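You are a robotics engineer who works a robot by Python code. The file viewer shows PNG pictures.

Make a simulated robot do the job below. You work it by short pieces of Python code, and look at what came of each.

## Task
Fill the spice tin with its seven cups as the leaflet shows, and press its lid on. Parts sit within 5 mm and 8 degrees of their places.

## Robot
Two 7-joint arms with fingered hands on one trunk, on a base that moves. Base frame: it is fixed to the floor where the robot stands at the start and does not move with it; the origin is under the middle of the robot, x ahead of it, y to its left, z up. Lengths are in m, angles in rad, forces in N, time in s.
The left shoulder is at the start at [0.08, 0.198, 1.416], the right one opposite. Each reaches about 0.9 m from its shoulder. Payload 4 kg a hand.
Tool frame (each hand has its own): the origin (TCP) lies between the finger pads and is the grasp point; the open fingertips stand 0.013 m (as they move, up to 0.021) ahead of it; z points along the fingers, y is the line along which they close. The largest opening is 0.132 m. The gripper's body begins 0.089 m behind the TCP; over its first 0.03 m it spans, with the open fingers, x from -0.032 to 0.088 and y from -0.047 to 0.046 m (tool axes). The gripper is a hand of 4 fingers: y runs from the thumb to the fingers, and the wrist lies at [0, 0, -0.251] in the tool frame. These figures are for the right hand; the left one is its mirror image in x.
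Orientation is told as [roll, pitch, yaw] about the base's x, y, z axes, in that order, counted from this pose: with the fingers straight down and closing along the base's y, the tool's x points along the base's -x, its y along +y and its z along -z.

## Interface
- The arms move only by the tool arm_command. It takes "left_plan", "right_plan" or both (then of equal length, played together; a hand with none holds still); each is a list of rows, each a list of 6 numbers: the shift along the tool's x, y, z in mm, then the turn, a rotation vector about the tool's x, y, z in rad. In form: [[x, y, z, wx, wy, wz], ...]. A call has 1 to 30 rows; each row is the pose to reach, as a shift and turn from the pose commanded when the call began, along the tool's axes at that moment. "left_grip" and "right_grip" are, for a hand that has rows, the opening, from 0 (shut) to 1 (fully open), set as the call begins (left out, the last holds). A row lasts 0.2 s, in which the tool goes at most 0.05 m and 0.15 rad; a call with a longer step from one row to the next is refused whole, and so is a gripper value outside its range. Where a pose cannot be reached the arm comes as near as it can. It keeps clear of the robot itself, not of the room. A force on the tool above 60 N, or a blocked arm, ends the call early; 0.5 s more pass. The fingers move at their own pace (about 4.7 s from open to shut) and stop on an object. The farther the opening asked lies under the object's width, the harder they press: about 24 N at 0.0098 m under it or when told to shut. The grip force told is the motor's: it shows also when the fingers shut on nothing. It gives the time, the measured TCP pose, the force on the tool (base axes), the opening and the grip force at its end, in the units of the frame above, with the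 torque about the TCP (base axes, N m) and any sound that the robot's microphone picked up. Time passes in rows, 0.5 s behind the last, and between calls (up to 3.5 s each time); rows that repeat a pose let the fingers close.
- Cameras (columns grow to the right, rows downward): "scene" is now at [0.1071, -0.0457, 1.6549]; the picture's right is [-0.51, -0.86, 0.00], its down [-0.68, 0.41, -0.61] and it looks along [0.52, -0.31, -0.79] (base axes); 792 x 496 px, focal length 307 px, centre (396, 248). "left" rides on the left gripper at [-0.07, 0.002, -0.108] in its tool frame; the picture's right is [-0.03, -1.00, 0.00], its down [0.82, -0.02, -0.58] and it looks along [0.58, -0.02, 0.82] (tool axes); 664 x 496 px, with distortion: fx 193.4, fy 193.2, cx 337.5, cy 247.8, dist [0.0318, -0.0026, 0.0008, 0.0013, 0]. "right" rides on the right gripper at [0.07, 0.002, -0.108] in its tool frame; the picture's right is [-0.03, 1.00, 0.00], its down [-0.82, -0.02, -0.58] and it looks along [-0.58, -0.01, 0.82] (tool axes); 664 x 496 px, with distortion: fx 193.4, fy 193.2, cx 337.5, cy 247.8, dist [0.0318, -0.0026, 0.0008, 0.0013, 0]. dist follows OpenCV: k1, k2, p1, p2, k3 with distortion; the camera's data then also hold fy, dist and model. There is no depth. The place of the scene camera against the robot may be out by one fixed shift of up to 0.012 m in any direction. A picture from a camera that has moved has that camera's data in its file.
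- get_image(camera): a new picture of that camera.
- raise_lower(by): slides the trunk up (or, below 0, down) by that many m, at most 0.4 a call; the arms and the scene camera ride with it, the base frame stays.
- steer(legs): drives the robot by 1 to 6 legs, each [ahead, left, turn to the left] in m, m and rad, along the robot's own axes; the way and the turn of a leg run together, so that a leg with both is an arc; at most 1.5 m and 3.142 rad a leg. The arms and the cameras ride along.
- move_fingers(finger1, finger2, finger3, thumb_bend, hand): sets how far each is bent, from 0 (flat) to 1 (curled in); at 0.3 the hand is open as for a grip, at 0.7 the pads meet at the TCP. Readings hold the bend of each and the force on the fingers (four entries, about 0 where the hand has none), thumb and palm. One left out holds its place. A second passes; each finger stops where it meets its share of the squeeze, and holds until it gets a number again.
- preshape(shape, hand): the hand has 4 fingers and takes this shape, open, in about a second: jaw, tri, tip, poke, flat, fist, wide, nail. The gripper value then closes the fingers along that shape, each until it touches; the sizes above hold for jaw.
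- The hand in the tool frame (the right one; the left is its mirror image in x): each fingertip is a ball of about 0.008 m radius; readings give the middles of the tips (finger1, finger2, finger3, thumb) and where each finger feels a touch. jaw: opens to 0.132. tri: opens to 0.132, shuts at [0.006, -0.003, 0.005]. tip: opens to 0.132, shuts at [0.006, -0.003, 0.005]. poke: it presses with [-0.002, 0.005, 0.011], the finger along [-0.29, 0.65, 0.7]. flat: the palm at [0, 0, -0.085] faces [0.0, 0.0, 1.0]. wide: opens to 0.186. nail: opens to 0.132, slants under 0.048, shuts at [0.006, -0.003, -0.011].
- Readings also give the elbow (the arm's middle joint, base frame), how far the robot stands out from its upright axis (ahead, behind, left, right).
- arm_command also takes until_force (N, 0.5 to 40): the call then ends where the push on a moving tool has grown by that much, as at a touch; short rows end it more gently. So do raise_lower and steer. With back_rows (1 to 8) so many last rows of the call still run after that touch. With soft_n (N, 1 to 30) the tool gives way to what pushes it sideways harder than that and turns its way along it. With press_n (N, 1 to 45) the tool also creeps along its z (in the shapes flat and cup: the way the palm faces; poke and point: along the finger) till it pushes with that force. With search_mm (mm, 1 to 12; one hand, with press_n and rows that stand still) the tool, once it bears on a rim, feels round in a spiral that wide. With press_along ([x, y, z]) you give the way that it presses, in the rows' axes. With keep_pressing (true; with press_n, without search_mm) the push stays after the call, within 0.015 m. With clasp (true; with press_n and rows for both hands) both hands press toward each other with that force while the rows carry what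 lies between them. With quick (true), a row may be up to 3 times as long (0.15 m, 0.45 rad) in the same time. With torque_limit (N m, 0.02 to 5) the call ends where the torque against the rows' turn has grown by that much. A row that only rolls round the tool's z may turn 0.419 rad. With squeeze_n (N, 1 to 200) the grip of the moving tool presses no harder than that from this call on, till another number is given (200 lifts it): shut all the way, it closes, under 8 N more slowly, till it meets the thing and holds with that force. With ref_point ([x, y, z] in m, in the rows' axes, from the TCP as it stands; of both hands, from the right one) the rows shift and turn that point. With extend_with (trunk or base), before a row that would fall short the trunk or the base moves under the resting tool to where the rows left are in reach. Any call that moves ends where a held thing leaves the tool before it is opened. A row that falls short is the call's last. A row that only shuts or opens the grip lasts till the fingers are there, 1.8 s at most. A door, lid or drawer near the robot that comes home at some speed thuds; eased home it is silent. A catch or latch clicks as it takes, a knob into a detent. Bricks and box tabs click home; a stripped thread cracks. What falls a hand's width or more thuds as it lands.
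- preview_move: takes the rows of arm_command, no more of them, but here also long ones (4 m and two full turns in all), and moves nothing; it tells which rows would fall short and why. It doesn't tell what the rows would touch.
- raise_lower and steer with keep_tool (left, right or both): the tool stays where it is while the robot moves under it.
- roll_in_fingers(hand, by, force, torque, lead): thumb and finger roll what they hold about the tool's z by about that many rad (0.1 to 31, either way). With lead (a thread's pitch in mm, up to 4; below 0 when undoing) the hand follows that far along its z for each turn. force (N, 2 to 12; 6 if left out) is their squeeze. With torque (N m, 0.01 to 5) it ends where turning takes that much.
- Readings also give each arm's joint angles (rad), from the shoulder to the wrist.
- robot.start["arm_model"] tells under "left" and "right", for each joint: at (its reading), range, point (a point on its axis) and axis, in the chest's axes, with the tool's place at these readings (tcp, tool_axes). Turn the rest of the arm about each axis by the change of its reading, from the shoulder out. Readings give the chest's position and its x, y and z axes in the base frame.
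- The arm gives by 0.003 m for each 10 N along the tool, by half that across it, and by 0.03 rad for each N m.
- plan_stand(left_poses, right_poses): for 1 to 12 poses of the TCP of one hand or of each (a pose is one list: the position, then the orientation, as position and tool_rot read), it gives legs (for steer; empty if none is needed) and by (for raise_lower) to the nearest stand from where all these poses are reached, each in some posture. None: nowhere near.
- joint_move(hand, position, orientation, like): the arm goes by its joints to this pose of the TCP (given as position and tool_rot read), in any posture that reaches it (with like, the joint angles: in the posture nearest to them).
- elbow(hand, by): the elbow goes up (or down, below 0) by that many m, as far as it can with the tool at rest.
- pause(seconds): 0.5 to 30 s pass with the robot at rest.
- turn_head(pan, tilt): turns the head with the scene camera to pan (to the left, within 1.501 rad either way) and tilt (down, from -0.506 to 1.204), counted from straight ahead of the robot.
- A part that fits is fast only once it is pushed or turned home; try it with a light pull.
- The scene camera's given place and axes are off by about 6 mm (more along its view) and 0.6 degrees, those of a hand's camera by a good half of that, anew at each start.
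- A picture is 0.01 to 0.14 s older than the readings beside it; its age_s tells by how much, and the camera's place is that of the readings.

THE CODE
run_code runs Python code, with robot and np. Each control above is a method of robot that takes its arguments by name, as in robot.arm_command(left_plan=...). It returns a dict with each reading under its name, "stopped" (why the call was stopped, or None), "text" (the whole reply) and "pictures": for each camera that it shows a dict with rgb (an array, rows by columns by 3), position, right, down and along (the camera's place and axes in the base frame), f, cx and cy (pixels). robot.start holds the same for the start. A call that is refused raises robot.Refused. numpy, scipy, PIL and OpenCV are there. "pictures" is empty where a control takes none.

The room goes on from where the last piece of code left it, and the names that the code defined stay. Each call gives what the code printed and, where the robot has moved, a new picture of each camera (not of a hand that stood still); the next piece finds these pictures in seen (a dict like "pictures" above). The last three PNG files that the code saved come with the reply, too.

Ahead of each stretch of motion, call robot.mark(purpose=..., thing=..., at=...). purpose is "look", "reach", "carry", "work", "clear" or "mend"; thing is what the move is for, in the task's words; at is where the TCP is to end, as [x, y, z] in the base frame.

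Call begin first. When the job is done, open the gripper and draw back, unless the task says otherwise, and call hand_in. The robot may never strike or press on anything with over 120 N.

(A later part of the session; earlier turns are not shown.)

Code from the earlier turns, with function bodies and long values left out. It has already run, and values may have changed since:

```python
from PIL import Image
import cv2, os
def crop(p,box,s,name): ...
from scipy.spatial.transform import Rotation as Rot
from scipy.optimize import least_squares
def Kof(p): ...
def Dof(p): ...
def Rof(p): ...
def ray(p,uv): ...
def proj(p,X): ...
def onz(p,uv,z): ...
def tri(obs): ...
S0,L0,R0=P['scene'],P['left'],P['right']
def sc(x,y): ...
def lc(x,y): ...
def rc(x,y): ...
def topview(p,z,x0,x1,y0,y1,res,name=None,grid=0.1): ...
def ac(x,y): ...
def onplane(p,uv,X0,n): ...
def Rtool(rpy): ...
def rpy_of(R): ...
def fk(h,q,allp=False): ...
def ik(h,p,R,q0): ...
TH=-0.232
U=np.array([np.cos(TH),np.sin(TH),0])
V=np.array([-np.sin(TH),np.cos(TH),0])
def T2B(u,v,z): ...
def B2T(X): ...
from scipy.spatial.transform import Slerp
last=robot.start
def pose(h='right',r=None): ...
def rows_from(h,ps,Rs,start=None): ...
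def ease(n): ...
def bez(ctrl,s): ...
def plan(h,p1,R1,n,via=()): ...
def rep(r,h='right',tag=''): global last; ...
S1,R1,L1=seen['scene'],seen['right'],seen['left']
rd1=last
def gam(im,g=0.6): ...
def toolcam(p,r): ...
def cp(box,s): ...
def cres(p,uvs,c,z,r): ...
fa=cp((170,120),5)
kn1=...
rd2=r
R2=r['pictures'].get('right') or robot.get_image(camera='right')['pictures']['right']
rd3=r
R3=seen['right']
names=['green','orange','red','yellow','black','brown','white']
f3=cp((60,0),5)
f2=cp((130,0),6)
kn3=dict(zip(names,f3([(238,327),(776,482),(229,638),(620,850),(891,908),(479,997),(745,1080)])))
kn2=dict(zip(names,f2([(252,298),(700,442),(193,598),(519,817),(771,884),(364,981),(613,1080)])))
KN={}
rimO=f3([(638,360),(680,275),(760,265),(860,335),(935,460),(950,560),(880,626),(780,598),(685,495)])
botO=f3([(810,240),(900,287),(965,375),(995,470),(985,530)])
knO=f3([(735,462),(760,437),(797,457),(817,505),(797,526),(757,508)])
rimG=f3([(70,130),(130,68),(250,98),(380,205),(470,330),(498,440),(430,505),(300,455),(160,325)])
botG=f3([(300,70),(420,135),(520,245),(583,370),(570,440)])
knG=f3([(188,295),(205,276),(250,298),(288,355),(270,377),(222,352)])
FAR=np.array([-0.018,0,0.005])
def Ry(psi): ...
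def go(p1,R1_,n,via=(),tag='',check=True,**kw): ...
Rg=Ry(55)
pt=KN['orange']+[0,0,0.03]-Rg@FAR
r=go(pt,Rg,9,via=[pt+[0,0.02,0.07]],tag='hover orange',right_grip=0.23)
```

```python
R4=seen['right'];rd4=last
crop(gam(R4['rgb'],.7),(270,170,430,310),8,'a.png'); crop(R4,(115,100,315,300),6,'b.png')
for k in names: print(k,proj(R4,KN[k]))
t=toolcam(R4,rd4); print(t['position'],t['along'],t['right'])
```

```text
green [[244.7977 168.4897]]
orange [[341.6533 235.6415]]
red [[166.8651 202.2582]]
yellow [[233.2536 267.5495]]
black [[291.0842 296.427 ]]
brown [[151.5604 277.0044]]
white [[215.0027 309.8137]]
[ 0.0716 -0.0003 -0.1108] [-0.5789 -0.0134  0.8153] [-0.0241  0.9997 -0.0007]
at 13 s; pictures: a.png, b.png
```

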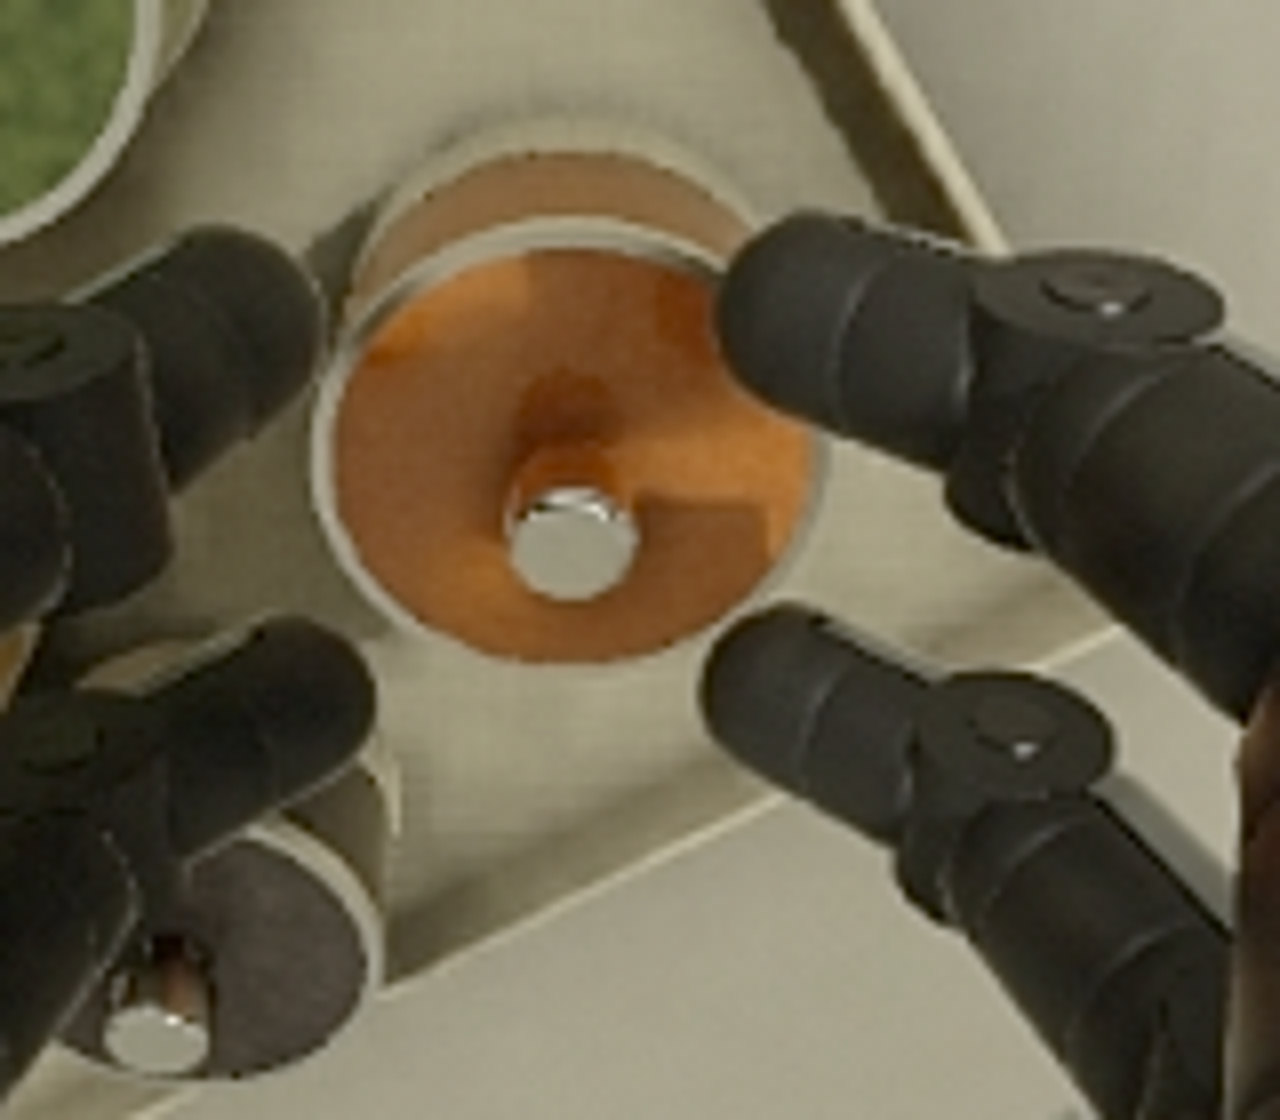

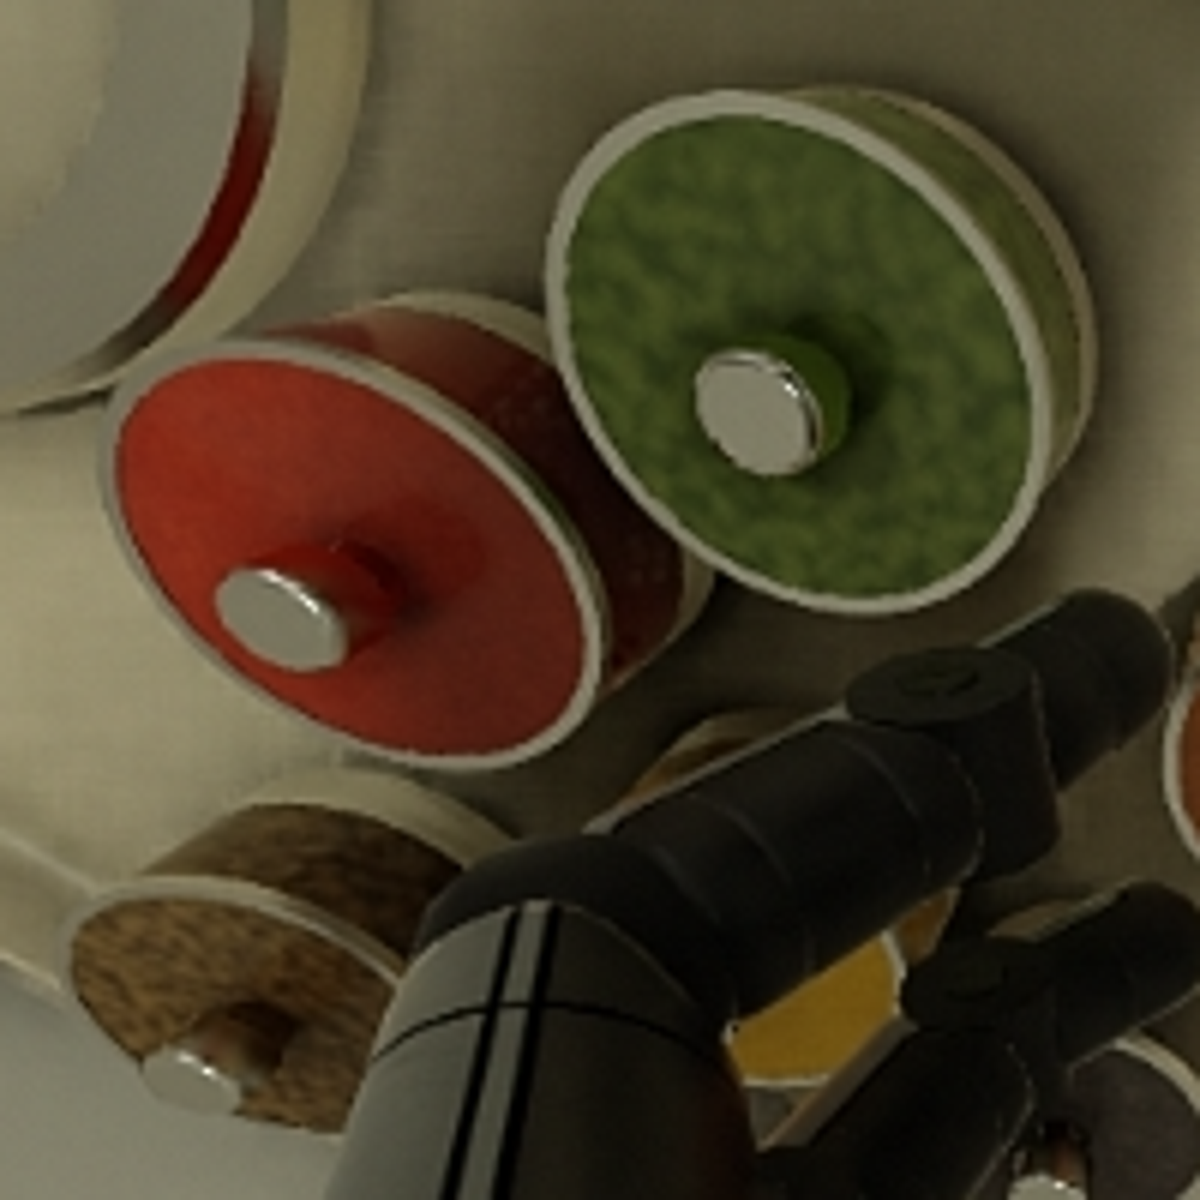

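```python
f4a=cp((270,170),8); f4b=cp((115,100),6)
kn4=dict(orange=f4a([(573,550)])[0],black=f4a([(157,1040)])[0],green=f4b([(756,416)])[0],red=f4b([(277,623)])[0],brown=f4b([(190,1086)])[0])
tips4=f4a([(812,310),(779,686),(296,697),(226,323)])
tips1=fa([(1037,445),(1016,679),(657,685),(615,456)])
tcs=[toolcam(p,r) for p,r in ((R0,robot.start),(R1,rd1),(R2,rd2),(R3,rd3),(R4,rd4))]
M0p=np.array([0.07,0.0018,-0.1084]); M0R=Rot.from_matrix([Rof(t) for t in tcs]).mean().as_matrix(); print(M0R.T)
def mkcam(pt,Rt,Mp,MR,img=None):
    Rc=Rt@MR; q={k:R4[k] for k in('f','fy','cx','cy','dist')}
    q.update(position=pt+Rt@Mp,right=Rc[:,0],down=Rc[:,1],along=Rc[:,2],rgb=img); return q
def fused(p,r):
    p1,Ra=pose('right',r); Rb=Rof(p)@M0R.T; p2=p['position']-Rb@M0p
    return (p1+p2)/2,Rot.from_matrix([Ra,Rb]).mean().as_matrix()
views=[(R1,rd1,kn1),(R2,rd2,kn2),(R3,rd3,kn3),(R4,rd4,kn4)]
FP=[fused(p,r) for p,r,_ in views]
rv=lambda v:Rot.from_rotvec(v).as_matrix()
def ba(x):
    Mp=M0p+x[:3];MR=rv(x[3:6])@M0R; res=[x[:3]/0.002,x[3:6]/0.004]
    for i,(p,r,kn) in enumerate(views):
        d=x[21+6*i:27+6*i]; res+=[d[:3]/0.0007,d[3:]/0.0015]
        c=mkcam(FP[i][0]+d[:3],rv(d[3:])@FP[i][1],Mp,MR)
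        for j,k in enumerate(names):
            if k in kn: res.append((proj(c,[x[6+2*j],x[7+2*j],x[20]])[0]-kn[k])/0.35)
    c=mkcam(np.zeros(3),np.eye(3),Mp,MR)
    for tp,r in((tips1,rd1),(tips4,rd4)): res.append(((proj(c,r['right_fingertips'])-tp)/0.9).ravel())
    return np.concatenate(res)
x0=np.r_[np.zeros(6),np.concatenate([KN[k][:2] for k in names]),0.877,np.zeros(24)]
s=least_squares(ba,x0,x_scale=1e-3); sd=np.sqrt(np.diag(np.linalg.inv(s.jac.T@s.jac)))
print('cost',2*s.cost,len(s.fun)-len(x0)); print('mount',s.x[:6],sd[:6]); print('z',s.x[20],sd[20]); print(s.x[21:].reshape(4,6))
for j,k in enumerate(names): KN[k]=np.array([s.x[6+2*j],s.x[7+2*j],s.x[20]]); print(k,KN[k],B2T(KN[k]))
Mp=M0p+s.x[:3];MR=rv(s.x[3:6])@M0R
p4=FP[3][0]+s.x[39:42];Rt4=rv(s.x[42:45])@FP[3][1]
print('knob in tool',Rt4.T@(KN['orange']-p4)); print(s.fun[-16:].round(1))
C4=mkcam(p4,Rt4,Mp,MR,R4['rgb'])
rimG=f4b([(546,290),(590,165),(730,90),(870,128),(990,250),(1053,430),(1000,562),(865,616),(700,562),(590,440)])
inG=f4b([(568,290),(610,178),(730,115),(860,150),(970,260),(1032,430),(985,548),(865,595),(710,545),(605,425)])
rimRd=f4b([(100,460),(135,370),(240,338),(400,375),(530,480),(605,630),(575,730),(460,771),(300,718),(160,600)])
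botR_=f4b([(400,294),(470,296),(540,318),(712,578)])
botG=f4b([(860,87),(960,130),(1050,230),(1097,350),(1080,440)])
baseR=f4b([(340,541),(385,570),(400,605)])
for nm,rim,bot in(('green',rimG,botG),('red',rimRd,botR_)):
    c=KN[nm][:2]
    r=least_squares(lambda x:np.r_[cres(C4,rim,c,x[0],x[1]),cres(C4,bot,c,x[2],x[1])],[0.86,0.03,0.825]); print(nm,r.x,r.fun.round(1))
r=least_squares(lambda x:cres(C4,inG,KN['green'][:2],x[0],x[1]),[0.86,0.03]); print('inner',r.x,r.fun.round(1))
r=least_squares(lambda x:cres(C4,baseR,KN['red'][:2],x[0],0.007),[0.86]); print('knob base',r.x,r.fun.round(1))
```

```text
[[-0.025   0.9997 -0.0008]
 [-0.816  -0.0209 -0.5777]
 [-0.5776 -0.0138  0.8162]]
cost 29.8733332324111 51
mount [-0.0019  0.0009  0.0019  0.0003  0.0014 -0.0004] [0.0005 0.0004 0.0007 0.0021 0.0022 0.0029]
z 0.878887277506084 0.0012809547781766019
[[ 0.0002  0.0007  0.0002  0.0007 -0.0007  0.0008]
 [-0.0007 -0.0005  0.0001 -0.0008  0.0008 -0.0007]
 [ 0.0005 -0.0004  0.0005 -0.0006 -0.0006 -0.0007]
 [ 0.      0.0002 -0.0008  0.0002  0.0004  0.0007]]
green [ 0.6792 -0.1872  0.8789] [ 0.704  -0.0261  0.8789]
orange [ 0.6772 -0.099   0.8789] [0.6818 0.0594 0.8789]
red [ 0.7408 -0.2212  0.8789] [ 0.7718 -0.045   0.8789]
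yellow [ 0.7732 -0.156   0.8789] [0.7884 0.026  0.8789]
black [ 0.7734 -0.09    0.8789] [0.7733 0.0902 0.8789]
brown [ 0.837  -0.2119  0.8789] [ 0.8633 -0.0138  0.8789]
white [ 0.852  -0.1437  0.8789] [0.8622 0.056  0.8789]
knob in tool [-0.02    0.0036  0.0325]
[ 1.4 -0.3 -1.   0.5  0.7 -0.1 -0.1 -0.5 -1.1  1.3 -0.5 -0.5 -0.5 -0.4  0.9 -0.1]
green [0.8635 0.0296 0.8328] [-0.4 -1.1 -0.1  0.3 -0.4  0.4  0.2  0.3  0.6  0.  -0.1 -0.3 -0.5  0.9  0.2]
red [0.8624 0.0296 0.828 ] [ 0.1 -0.  -0.4  0.5 -0.  -0.1  0.   0.7 -0.2 -0.1 -0.3 -0.2  0.2 -0. ]
inner [0.8632 0.0271] [-0.  -0.4  0.2  0.2 -0.6  0.3  0.2 -0.1  0.2 -0.1]
knob base [0.8674] [ 0.1  0.2 -0.3]
at 13 s; pictures: none, as the robot has not moved
```

```python
CMD=[p4.copy(),Rt4.copy()]
def cpath(p1,R1_,n,via=(),start=None):
    p0,Rr=start or CMD; s=ease(n)
    return list(bez([p0,*via,p1],s)),list(Slerp([0,1],Rot.from_matrix([Rr,R1_]))(np.clip(s,0,1)).as_matrix())
def run(ps,Rs,tag='',check=False,**kw):
    rows=rows_from('right',ps,Rs,start=CMD)
    if check:
        t=robot.preview_move(right_plan=rows)['text']
        if 'every row is in reach' not in t: print(t); raise RuntimeError('short')
    r=rep(robot.arm_command(right_plan=rows,**kw),tag=tag)
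    p,R=pose()
    print('   read-cmd mm',((p-ps[-1])*1000).round(1),'rot',Rot.from_matrix(R@Rs[-1].T).as_rotvec().round(4),'chest z',r['chest position'][2], [l for l in r['text'].split('\n') if 'sound' in l or 'heard' in l])
    if r['stopped']: CMD[0]=p; CMD[1]=Rs[-1]
    else: CMD[0]=np.array(ps[-1]);CMD[1]=Rs[-1]
    return r
def hold(n,tag='',**kw): return run([CMD[0]]*n,[CMD[1]]*n,tag=tag,**kw)
def snap(): return robot.get_image(camera='right')['pictures']['right']
GD=0.0055
pg=KN['orange']-[0,0,GD]-Rg@FAR
r=run(*cpath(pg,Rg,5,via=[pg+[0,0,0.02]]),tag='down',until_force=4)
R5=snap();rd5=r
crop(gam(R5['rgb'],.7),(270,170,430,310),8,'a.png')
TCAM=mkcam(np.zeros(3),np.eye(3),Mp,MR)
print('want knob at',(proj(TCAM,FAR-[0,0,GD])[0]-[270,170]+.5)*8-.5)
```

```text
down t 14.9 stopped None
   position [0.6612, -0.1079, 0.8787]
   tool_rot [0.0, -0.001, 0.728]
   contact_force [0.6, 0.2, 0.0]
   width 0.0312
   grasp_force 0.0
   finger forces [0.0, 0.0, 0.0, 0.0, 0.0, 0.1]
   fingertips [[0.018, 0.0216, 0.0048], [-0.0175, 0.0216, 0.0052], [-0.0182, -0.0224, 0.0057], [0.0183, -0.0228, 0.0061]]
   joint angles [0.07, -0.061, 0.84, 1.176, 2.117, 2.552, 0.183]
   read-cmd mm [-2.5  3.1  0.3] rot [ 0.0007 -0.0007  0.0001] chest z 1.313 []
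want knob at [536.7043 730.6387]
at 15 s; pictures: scene, right, a.png
```

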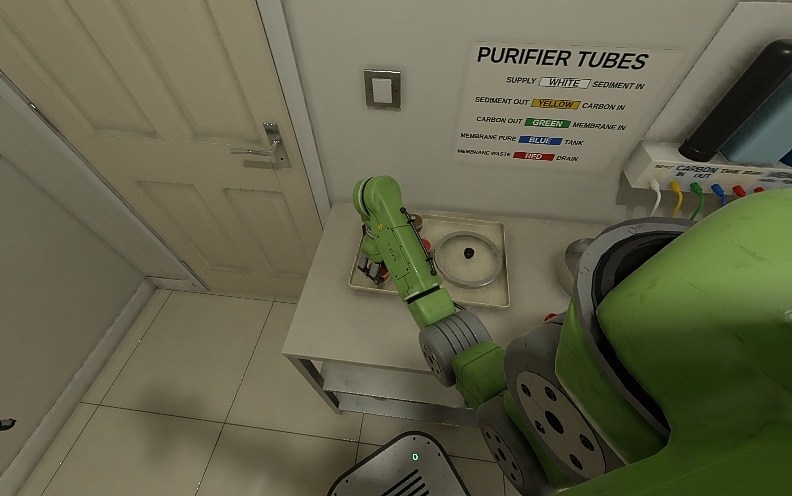

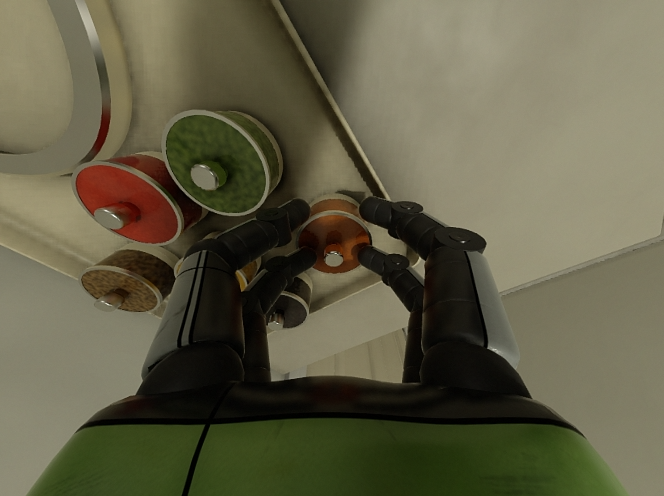

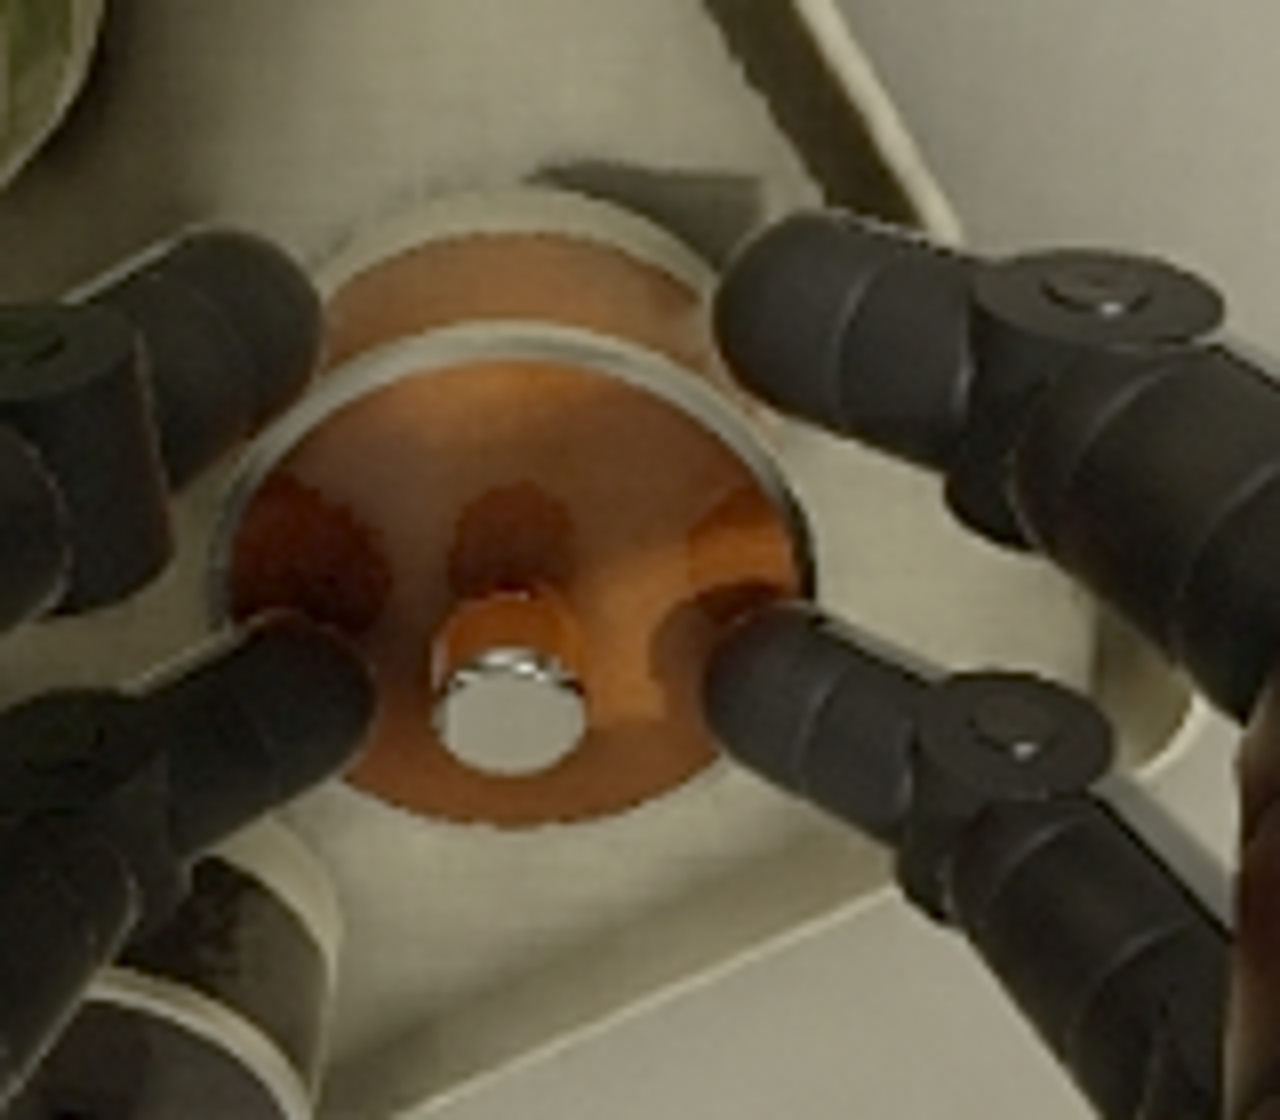

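```python
pg2=CMD[0]+CMD[1]@np.array([0.0006,-0.0018,0])
r=run([pg2]*5,[CMD[1]]*5,tag='close',right_grip=0.0,squeeze_n=14)
R6=snap();rd6=r
crop(gam(R6['rgb'],.7),(270,170,430,310),8,'a.png')
print([l for l in r['text'].split('\n') if 'touch' in l or 'bend' in l])
```

```text
close t 16.4 stopped None
   position [0.6622, -0.1096, 0.8801]
   tool_rot [0.0, 0.001, 0.728]
   contact_force [0.6, -0.4, -0.8]
   width 0.0043
   grasp_force 0.8
   finger forces [0.0, 0.0, 0.1, 0.1, 0.0, 0.0]
   fingertips [[0.0183, 0.0081, 0.0054], [-0.0186, 0.0142, 0.0054], [-0.0173, -0.0149, 0.0048], [0.0178, -0.0073, 0.0054]]
   joint angles [0.073, -0.059, 0.841, 1.173, 2.117, 2.552, 0.18]
   read-cmd mm [-2.3  3.1  1.7] rot [-0.0007  0.0007  0.0001] chest z 1.313 []
['left_bend: [0.3, 0.3, 0.3, 0.3]', 'right_bend: [0.7, 0.66, 0.66, 0.7]']
at 16 s; pictures: scene, right, a.png
```

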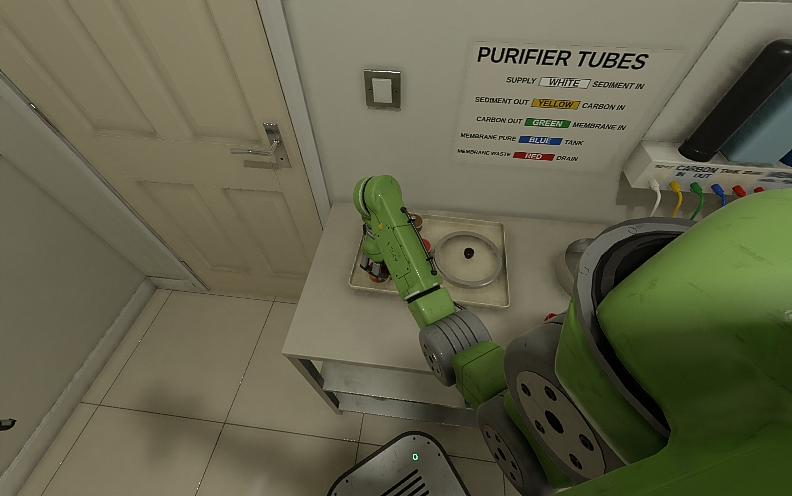

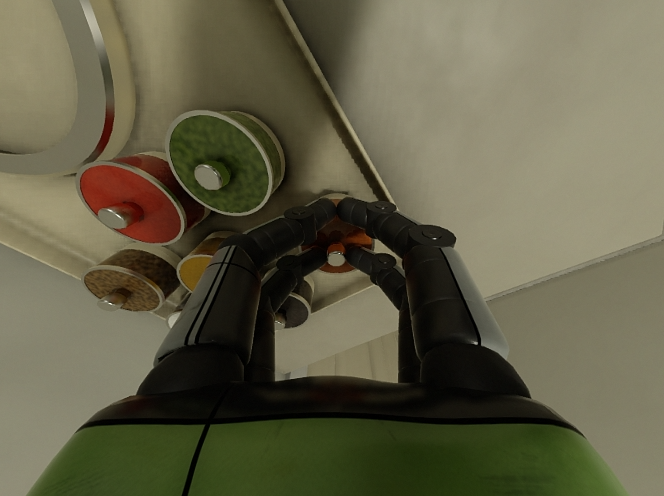

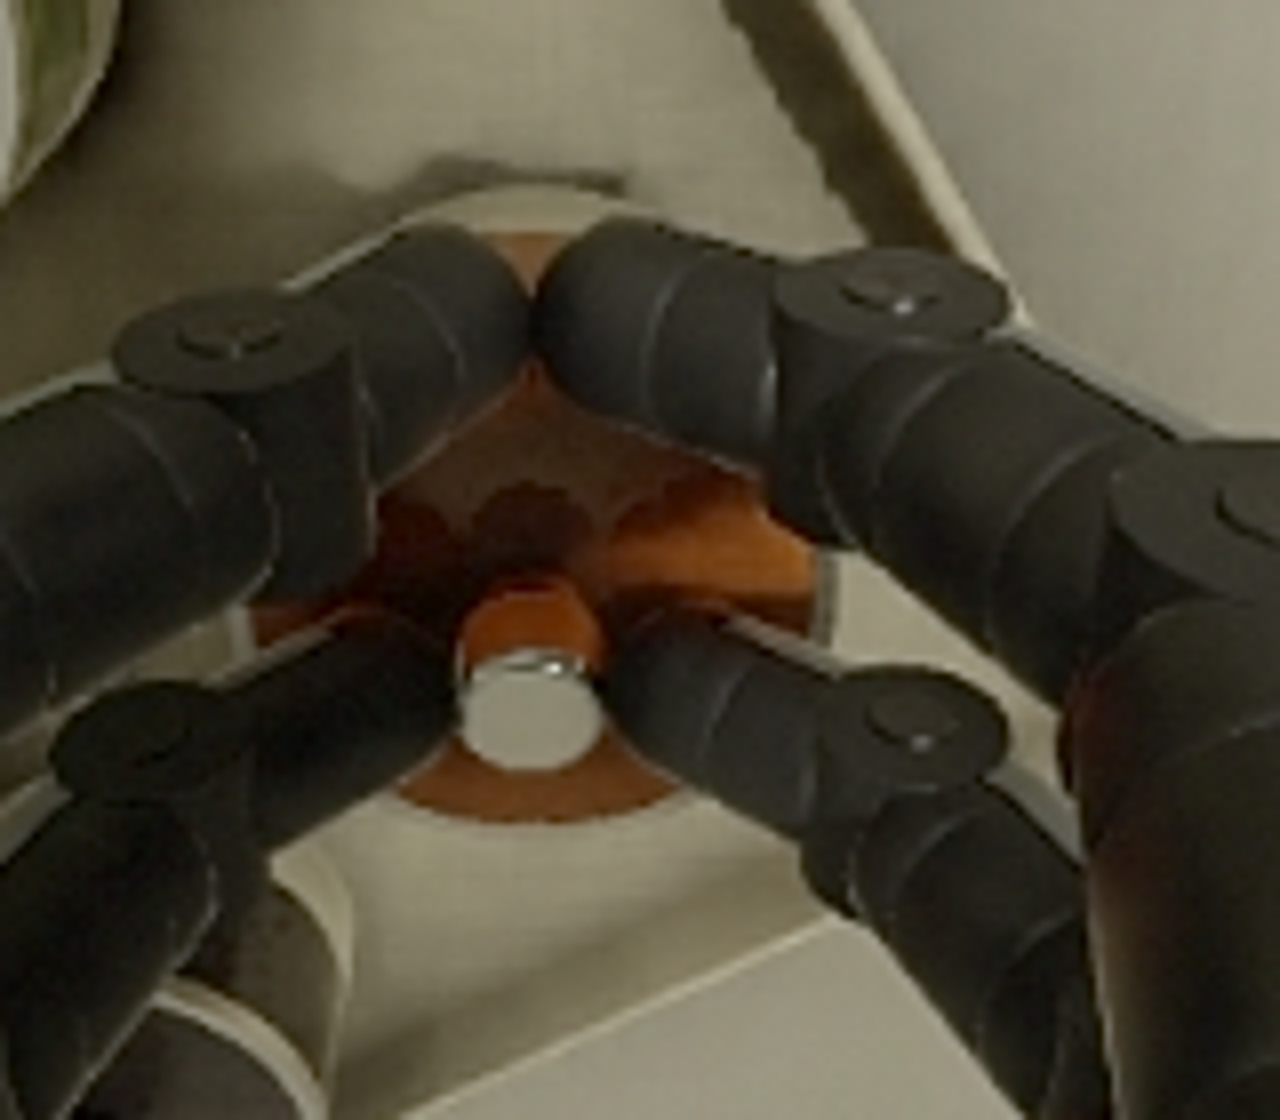

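```python
g=robot.get_image(camera='right'); print(g['text']); print(g.keys())
r=rep(robot.pause(seconds=0.5),tag='pause'); print([l for l in r['text'].split('\n') if 'right' in l])
```

```text
taken
dict_keys(['stopped', 'text', 'taken', 'pictures'])
pause t 16.9 stopped None
   position [0.6623, -0.1095, 0.8804]
   tool_rot [0.0, -0.001, 0.728]
   contact_force [-0.1, 0.5, 1.4]
   width 0.0002
   grasp_force 2.2
   finger forces [0.0, 1.7, 1.8, 0.1, 0.1, 0.0]
   fingertips [[0.0182, 0.0069, 0.0061], [-0.0175, 0.0126, 0.0063], [-0.0174, -0.0138, 0.0056], [0.0171, -0.0051, 0.0063]]
   joint angles [0.073, -0.059, 0.841, 1.173, 2.117, 2.553, 0.178]
['right_position: [0.6623, -0.1095, 0.8804]', 'right_tool_rot: [0.0, -0.001, 0.728]', 'right_contact_force: [-0.1, 0.5, 1.4]', 'right_mean force: [0.01, 0.44, 0.34]', 'right_torque: [0.02, -0.05, 0.02]', 'right_width: 0.0002', 'right_grasp_force: 2.2', 'right_shape: tip', 'right_bend: [0.7, 0.67, 0.66, 0.7]', 'right_finger forces: [0.0, 1.7, 1.8, 0.1, 0.1, 0.0]', 'right_fingertips: [[0.0182, 0.0069, 0.0061], [-0.0175, 0.0126, 0.0063], [-0.0174, -0.0138, 0.0056], [0.0171, -0.0051, 0.0063]]', 'right_touch: [-, [-0.0166, 0.0061, 0.0057], [-0.0179, -0.0071, 0.0068], -]', 'right_joint angles: [0.073, -0.059, 0.841, 1.173, 2.117, 2.553, 0.178]', 'right_elbow: [0.3814, -0.216, 1.0512]']
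at 17 s; pictures: scene, right
```

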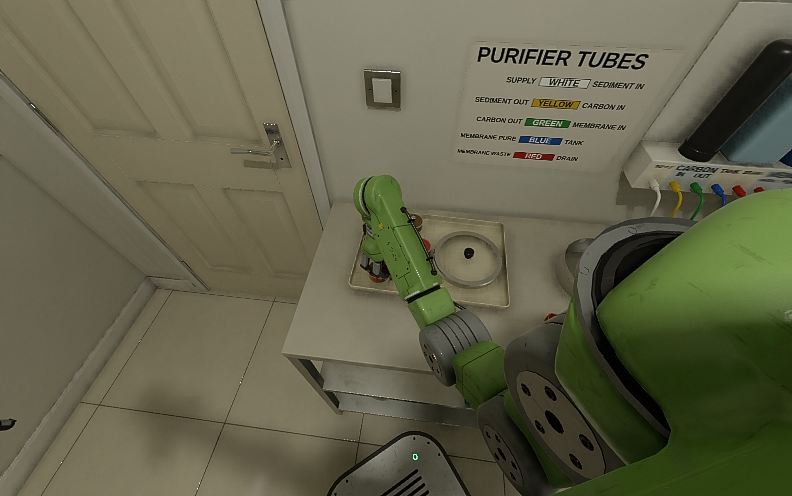

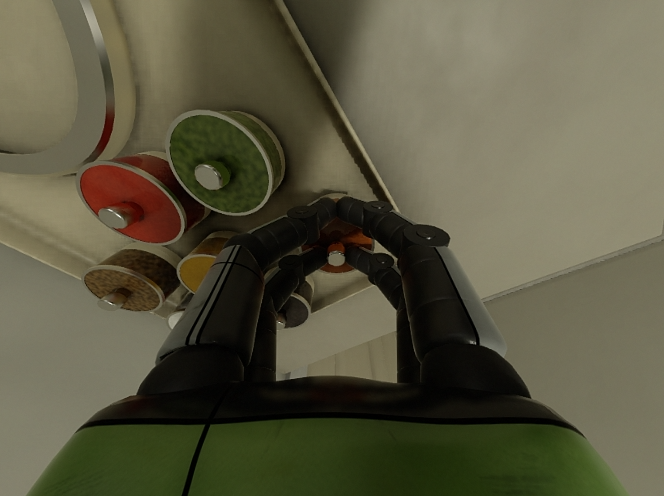

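```python
r=rep(robot.pause(seconds=1.0),tag='pause'); print([l for l in r['text'].split('\n') if 'touch' in l or 'mean' in l or 'bend' in l])
R6=snap();rd6=r
crop(gam(R6['rgb'],.7),(270,170,430,310),8,'a.png')
```

```text
pause t 17.9 stopped None
   position [0.6623, -0.1095, 0.88]
   tool_rot [0.0, 0.001, 0.728]
   contact_force [-0.7, 0.1, 0.6]
   width 0.0029
   grasp_force 3.1
   finger forces [0.1, 2.3, 2.3, 0.0, 0.0, 0.1]
   fingertips [[0.0179, 0.0071, 0.0049], [-0.0176, 0.0125, 0.0042], [-0.0179, -0.0133, 0.0055], [0.0181, -0.0048, 0.0052]]
   joint angles [0.073, -0.059, 0.84, 1.173, 2.117, 2.552, 0.18]
['left_mean force: [-0.2, 0.08, 0.16]', 'left_bend: [0.3, 0.3, 0.3, 0.3]', 'right_mean force: [0.05, 0.22, -0.26]', 'right_bend: [0.7, 0.67, 0.67, 0.7]', 'right_touch: [-, [-0.016, 0.0061, 0.0051], [-0.0183, -0.0069, 0.005], -]']
at 18 s; pictures: scene, a.png
```

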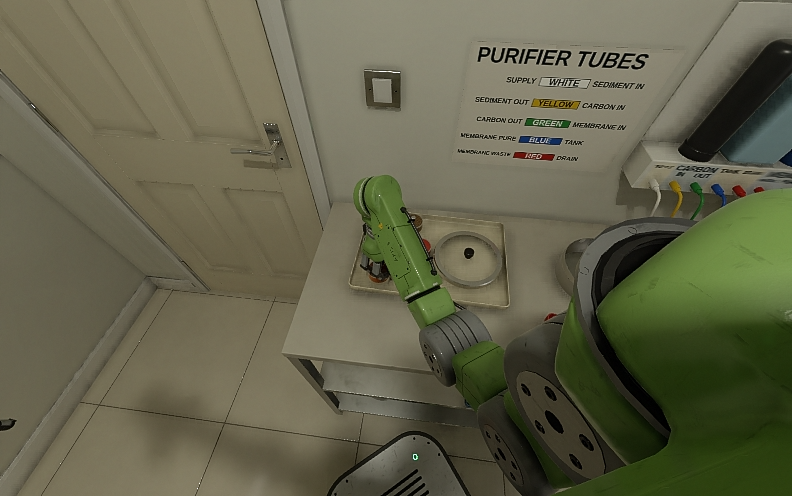

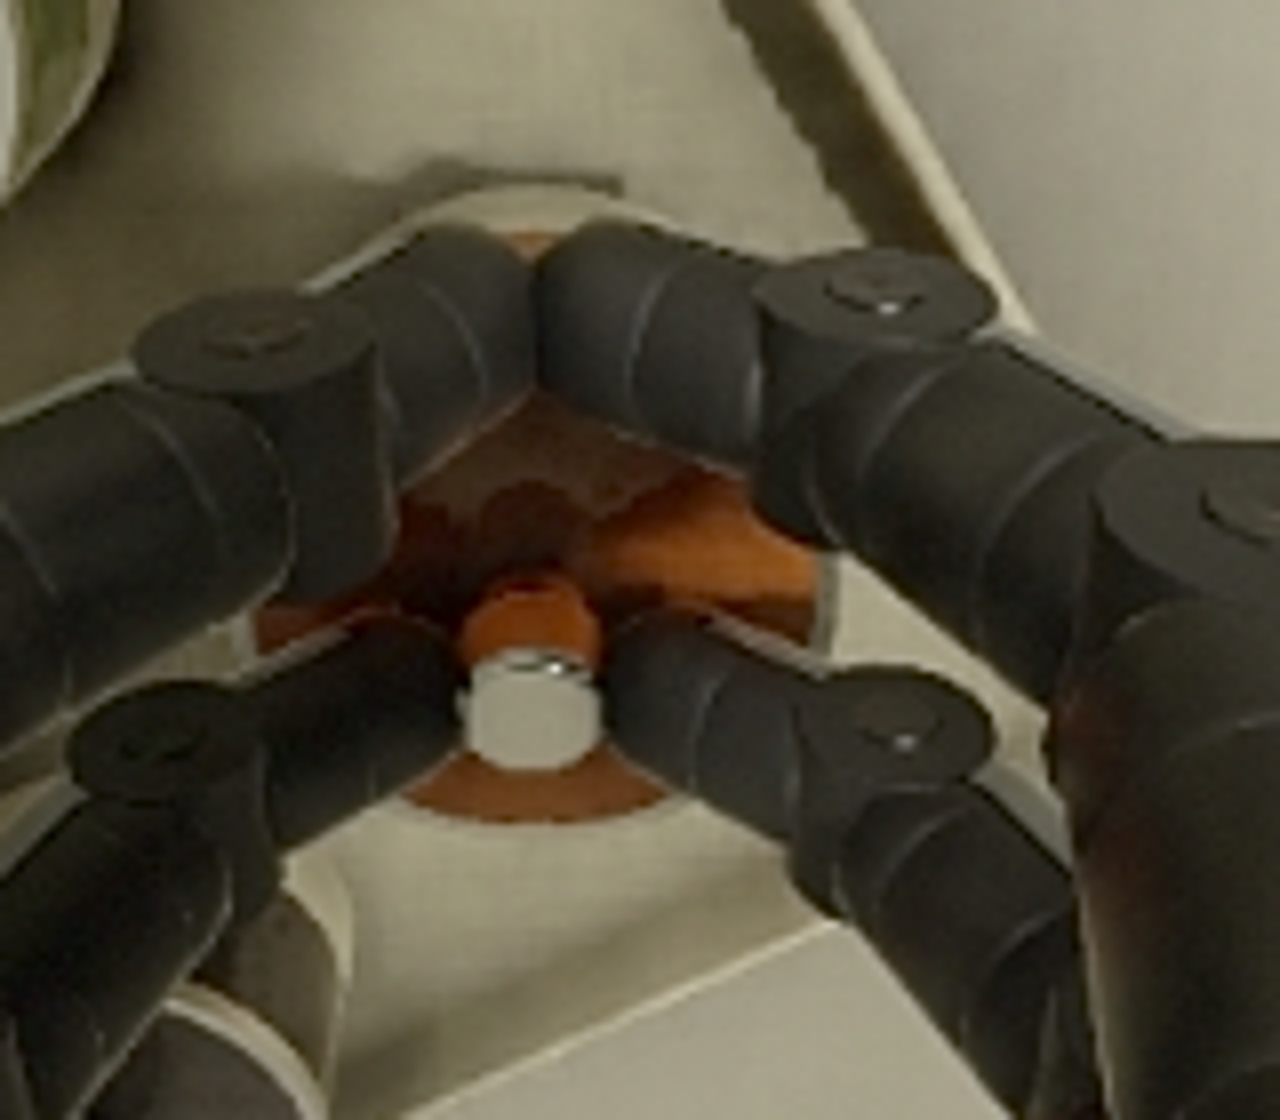

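```python
TIN=T2B(0.752,-0.520,0)
ANG=dict(red=0,white=-60,brown=-120,green=180,black=120,orange=60)
RING=0.0612
def slot(k):
    if k=='yellow': return TIN.copy()
    a=np.radians(ANG[k]); return TIN+RING*(np.cos(a)*U+np.sin(a)*V)
robot.mark(purpose="carry",thing="orange cup",at=list(map(float,slot('orange')+[0,0,0.873]-Rg@FAR)))
r=run(*cpath(CMD[0]+[0,0,0.04],Rg,5),tag='lift')
R7=snap();rd7=r
crop(gam(R7['rgb'],.7),(270,170,430,310),8,'a.png'); print(r['right_touch'])
```

```text
lift t 19.9 stopped None
   position [0.6637, -0.1112, 0.918]
   tool_rot [-0.002, 0.005, 0.728]
   contact_force [-0.3, -0.2, -1.0]
   width 0.0032
   grasp_force 3.3
   finger forces [0.0, 2.0, 2.2, 0.0, 0.1, 0.0]
   fingertips [[0.0179, 0.0071, 0.0049], [-0.0176, 0.0125, 0.0042], [-0.0179, -0.0133, 0.0055], [0.0184, -0.0058, 0.0044]]
   joint angles [0.075, -0.108, 1.042, 1.068, 2.018, 2.672, 0.077]
   read-cmd mm [-0.8  1.5 -0.4] rot [-0.0048  0.0024  0.0001] chest z 1.313 []
[None, [-0.0178, 0.0056, 0.005], [-0.0176, -0.0075, 0.0059], None]
at 20 s; pictures: scene, right, a.png
```

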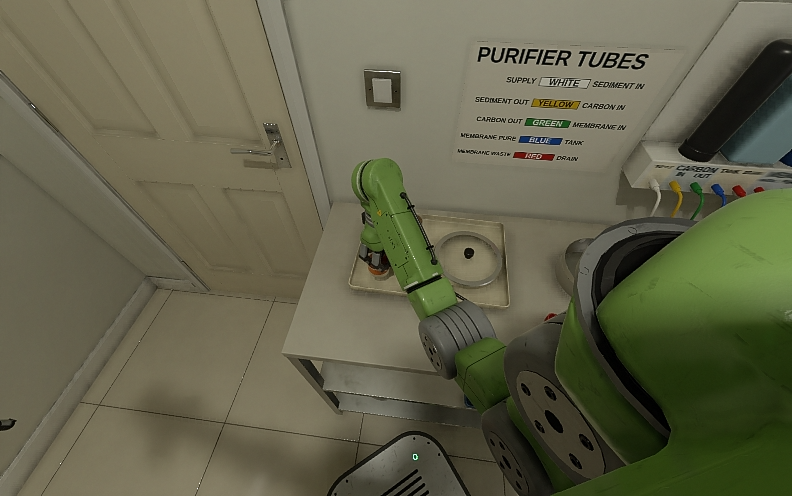

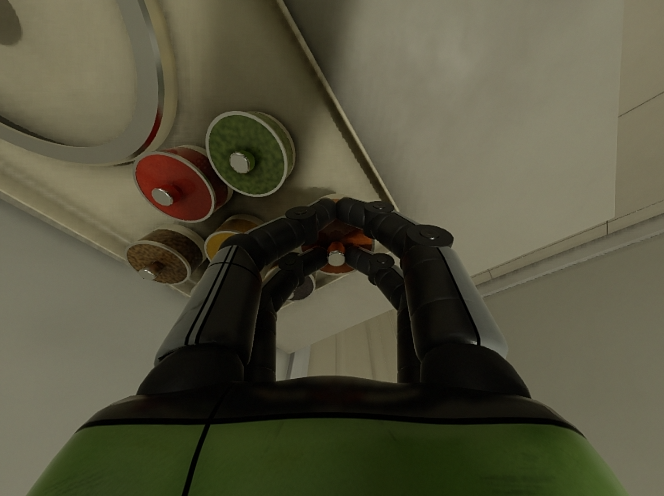

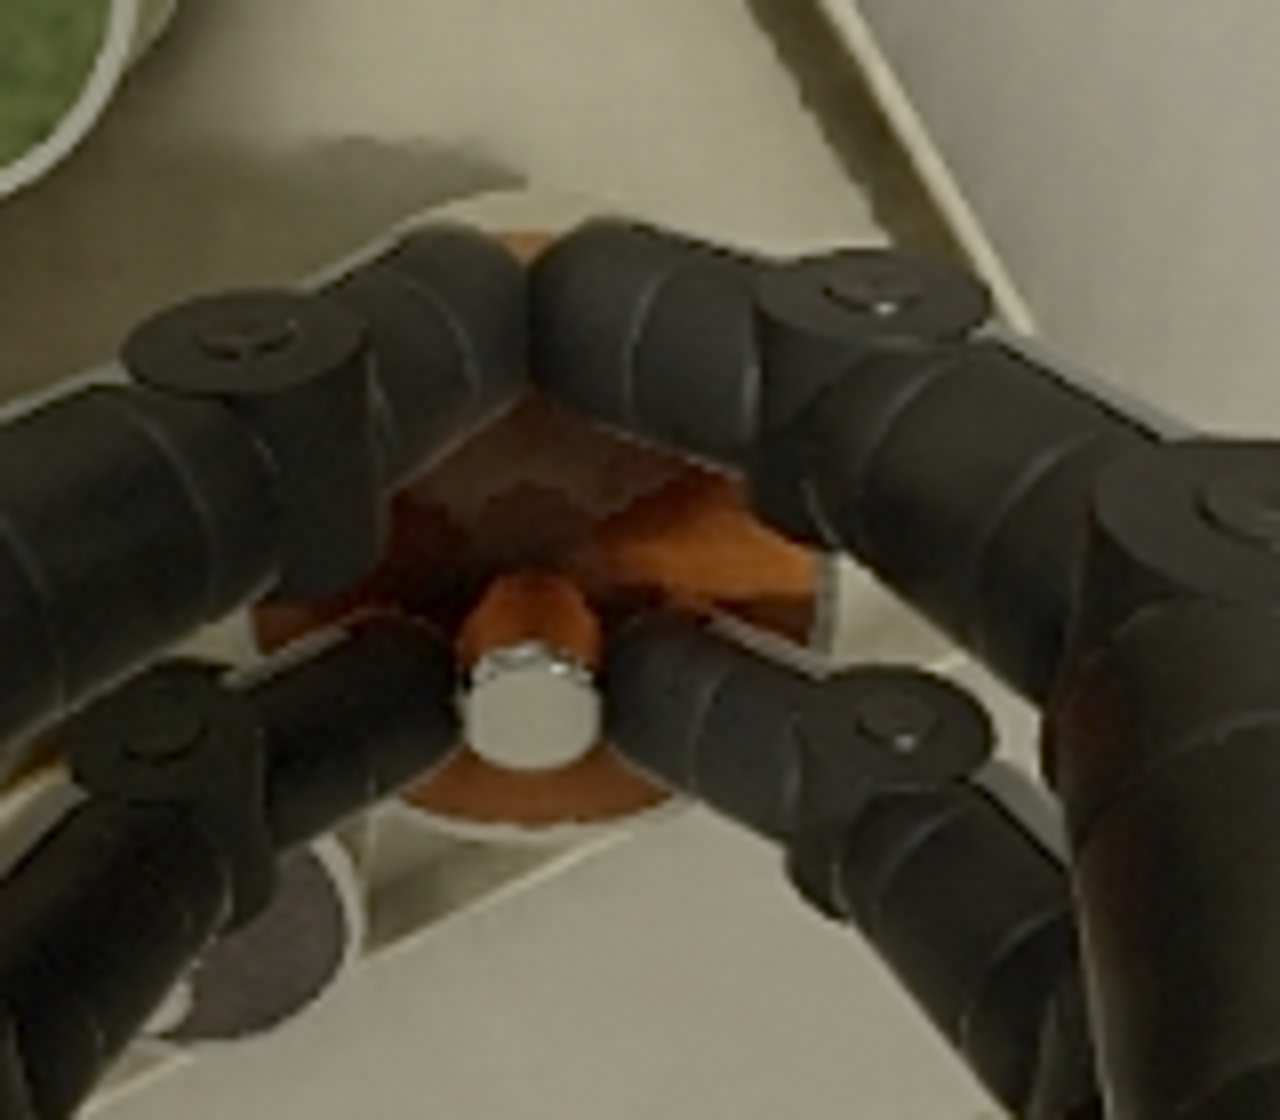

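```python
ZH=0.955
def inward(k): 
    d=TIN-slot(k); return d/np.linalg.norm(d)
ph=slot('orange')+0.006*inward('orange')-Rg@FAR; ph[2]=ZH
p0=CMD[0]
ps,Rs=cpath(ph,Rg,18,via=[p0+[0,0,0.08],T2B(0.80,-0.1,0.965),ph+0.12*V+0.04*U+[0,0,0.012]])
print(np.array([B2T(p) for p in ps]).round(3).tolist())
r=run(ps,Rs,tag='carry',check=True)
R8=snap();rd8=r
Image.fromarray(cv2.resize(gam(R8['rgb'],.7),None,fx=2,fy=2,interpolation=cv2.INTER_CUBIC)).save('a.png')
```

```text
[[0.674, 0.042, 0.93], [0.679, 0.034, 0.944], [0.691, 0.017, 0.957], [0.706, -0.007, 0.964], [0.721, -0.038, 0.968], [0.737, -0.074, 0.97], [0.751, -0.114, 0.971], [0.763, -0.156, 0.97], [0.773, -0.201, 0.969], [0.781, -0.246, 0.967], [0.786, -0.29, 0.966], [0.788, -0.332, 0.964], [0.788, -0.371, 0.962], [0.785, -0.406, 0.961], [0.781, -0.435, 0.959], [0.777, -0.459, 0.957], [0.773, -0.476, 0.956], [0.769, -0.487, 0.955]]
carry t 24.9 stopped None
   position [0.6379, -0.6499, 0.9558]
   tool_rot [0.0, 0.007, 0.728]
   contact_force [0.2, -0.7, -1.0]
   width 0.003
   grasp_force 2.4
   finger forces [0.0, 2.1, 2.1, 0.0, 0.1, 0.1]
   fingertips [[0.0179, 0.0071, 0.0049], [-0.0176, 0.0125, 0.0042], [-0.0179, -0.0133, 0.0055], [0.0184, -0.0058, 0.0044]]
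   joint angles [1.229, 0.403, 0.923, 0.545, 2.238, 2.386, -0.853]
   read-cmd mm [1.2 0.9 0.8] rot [-0.0047  0.0052  0.0001] chest z 1.313 []
at 25 s; pictures: scene, right, a.png
```

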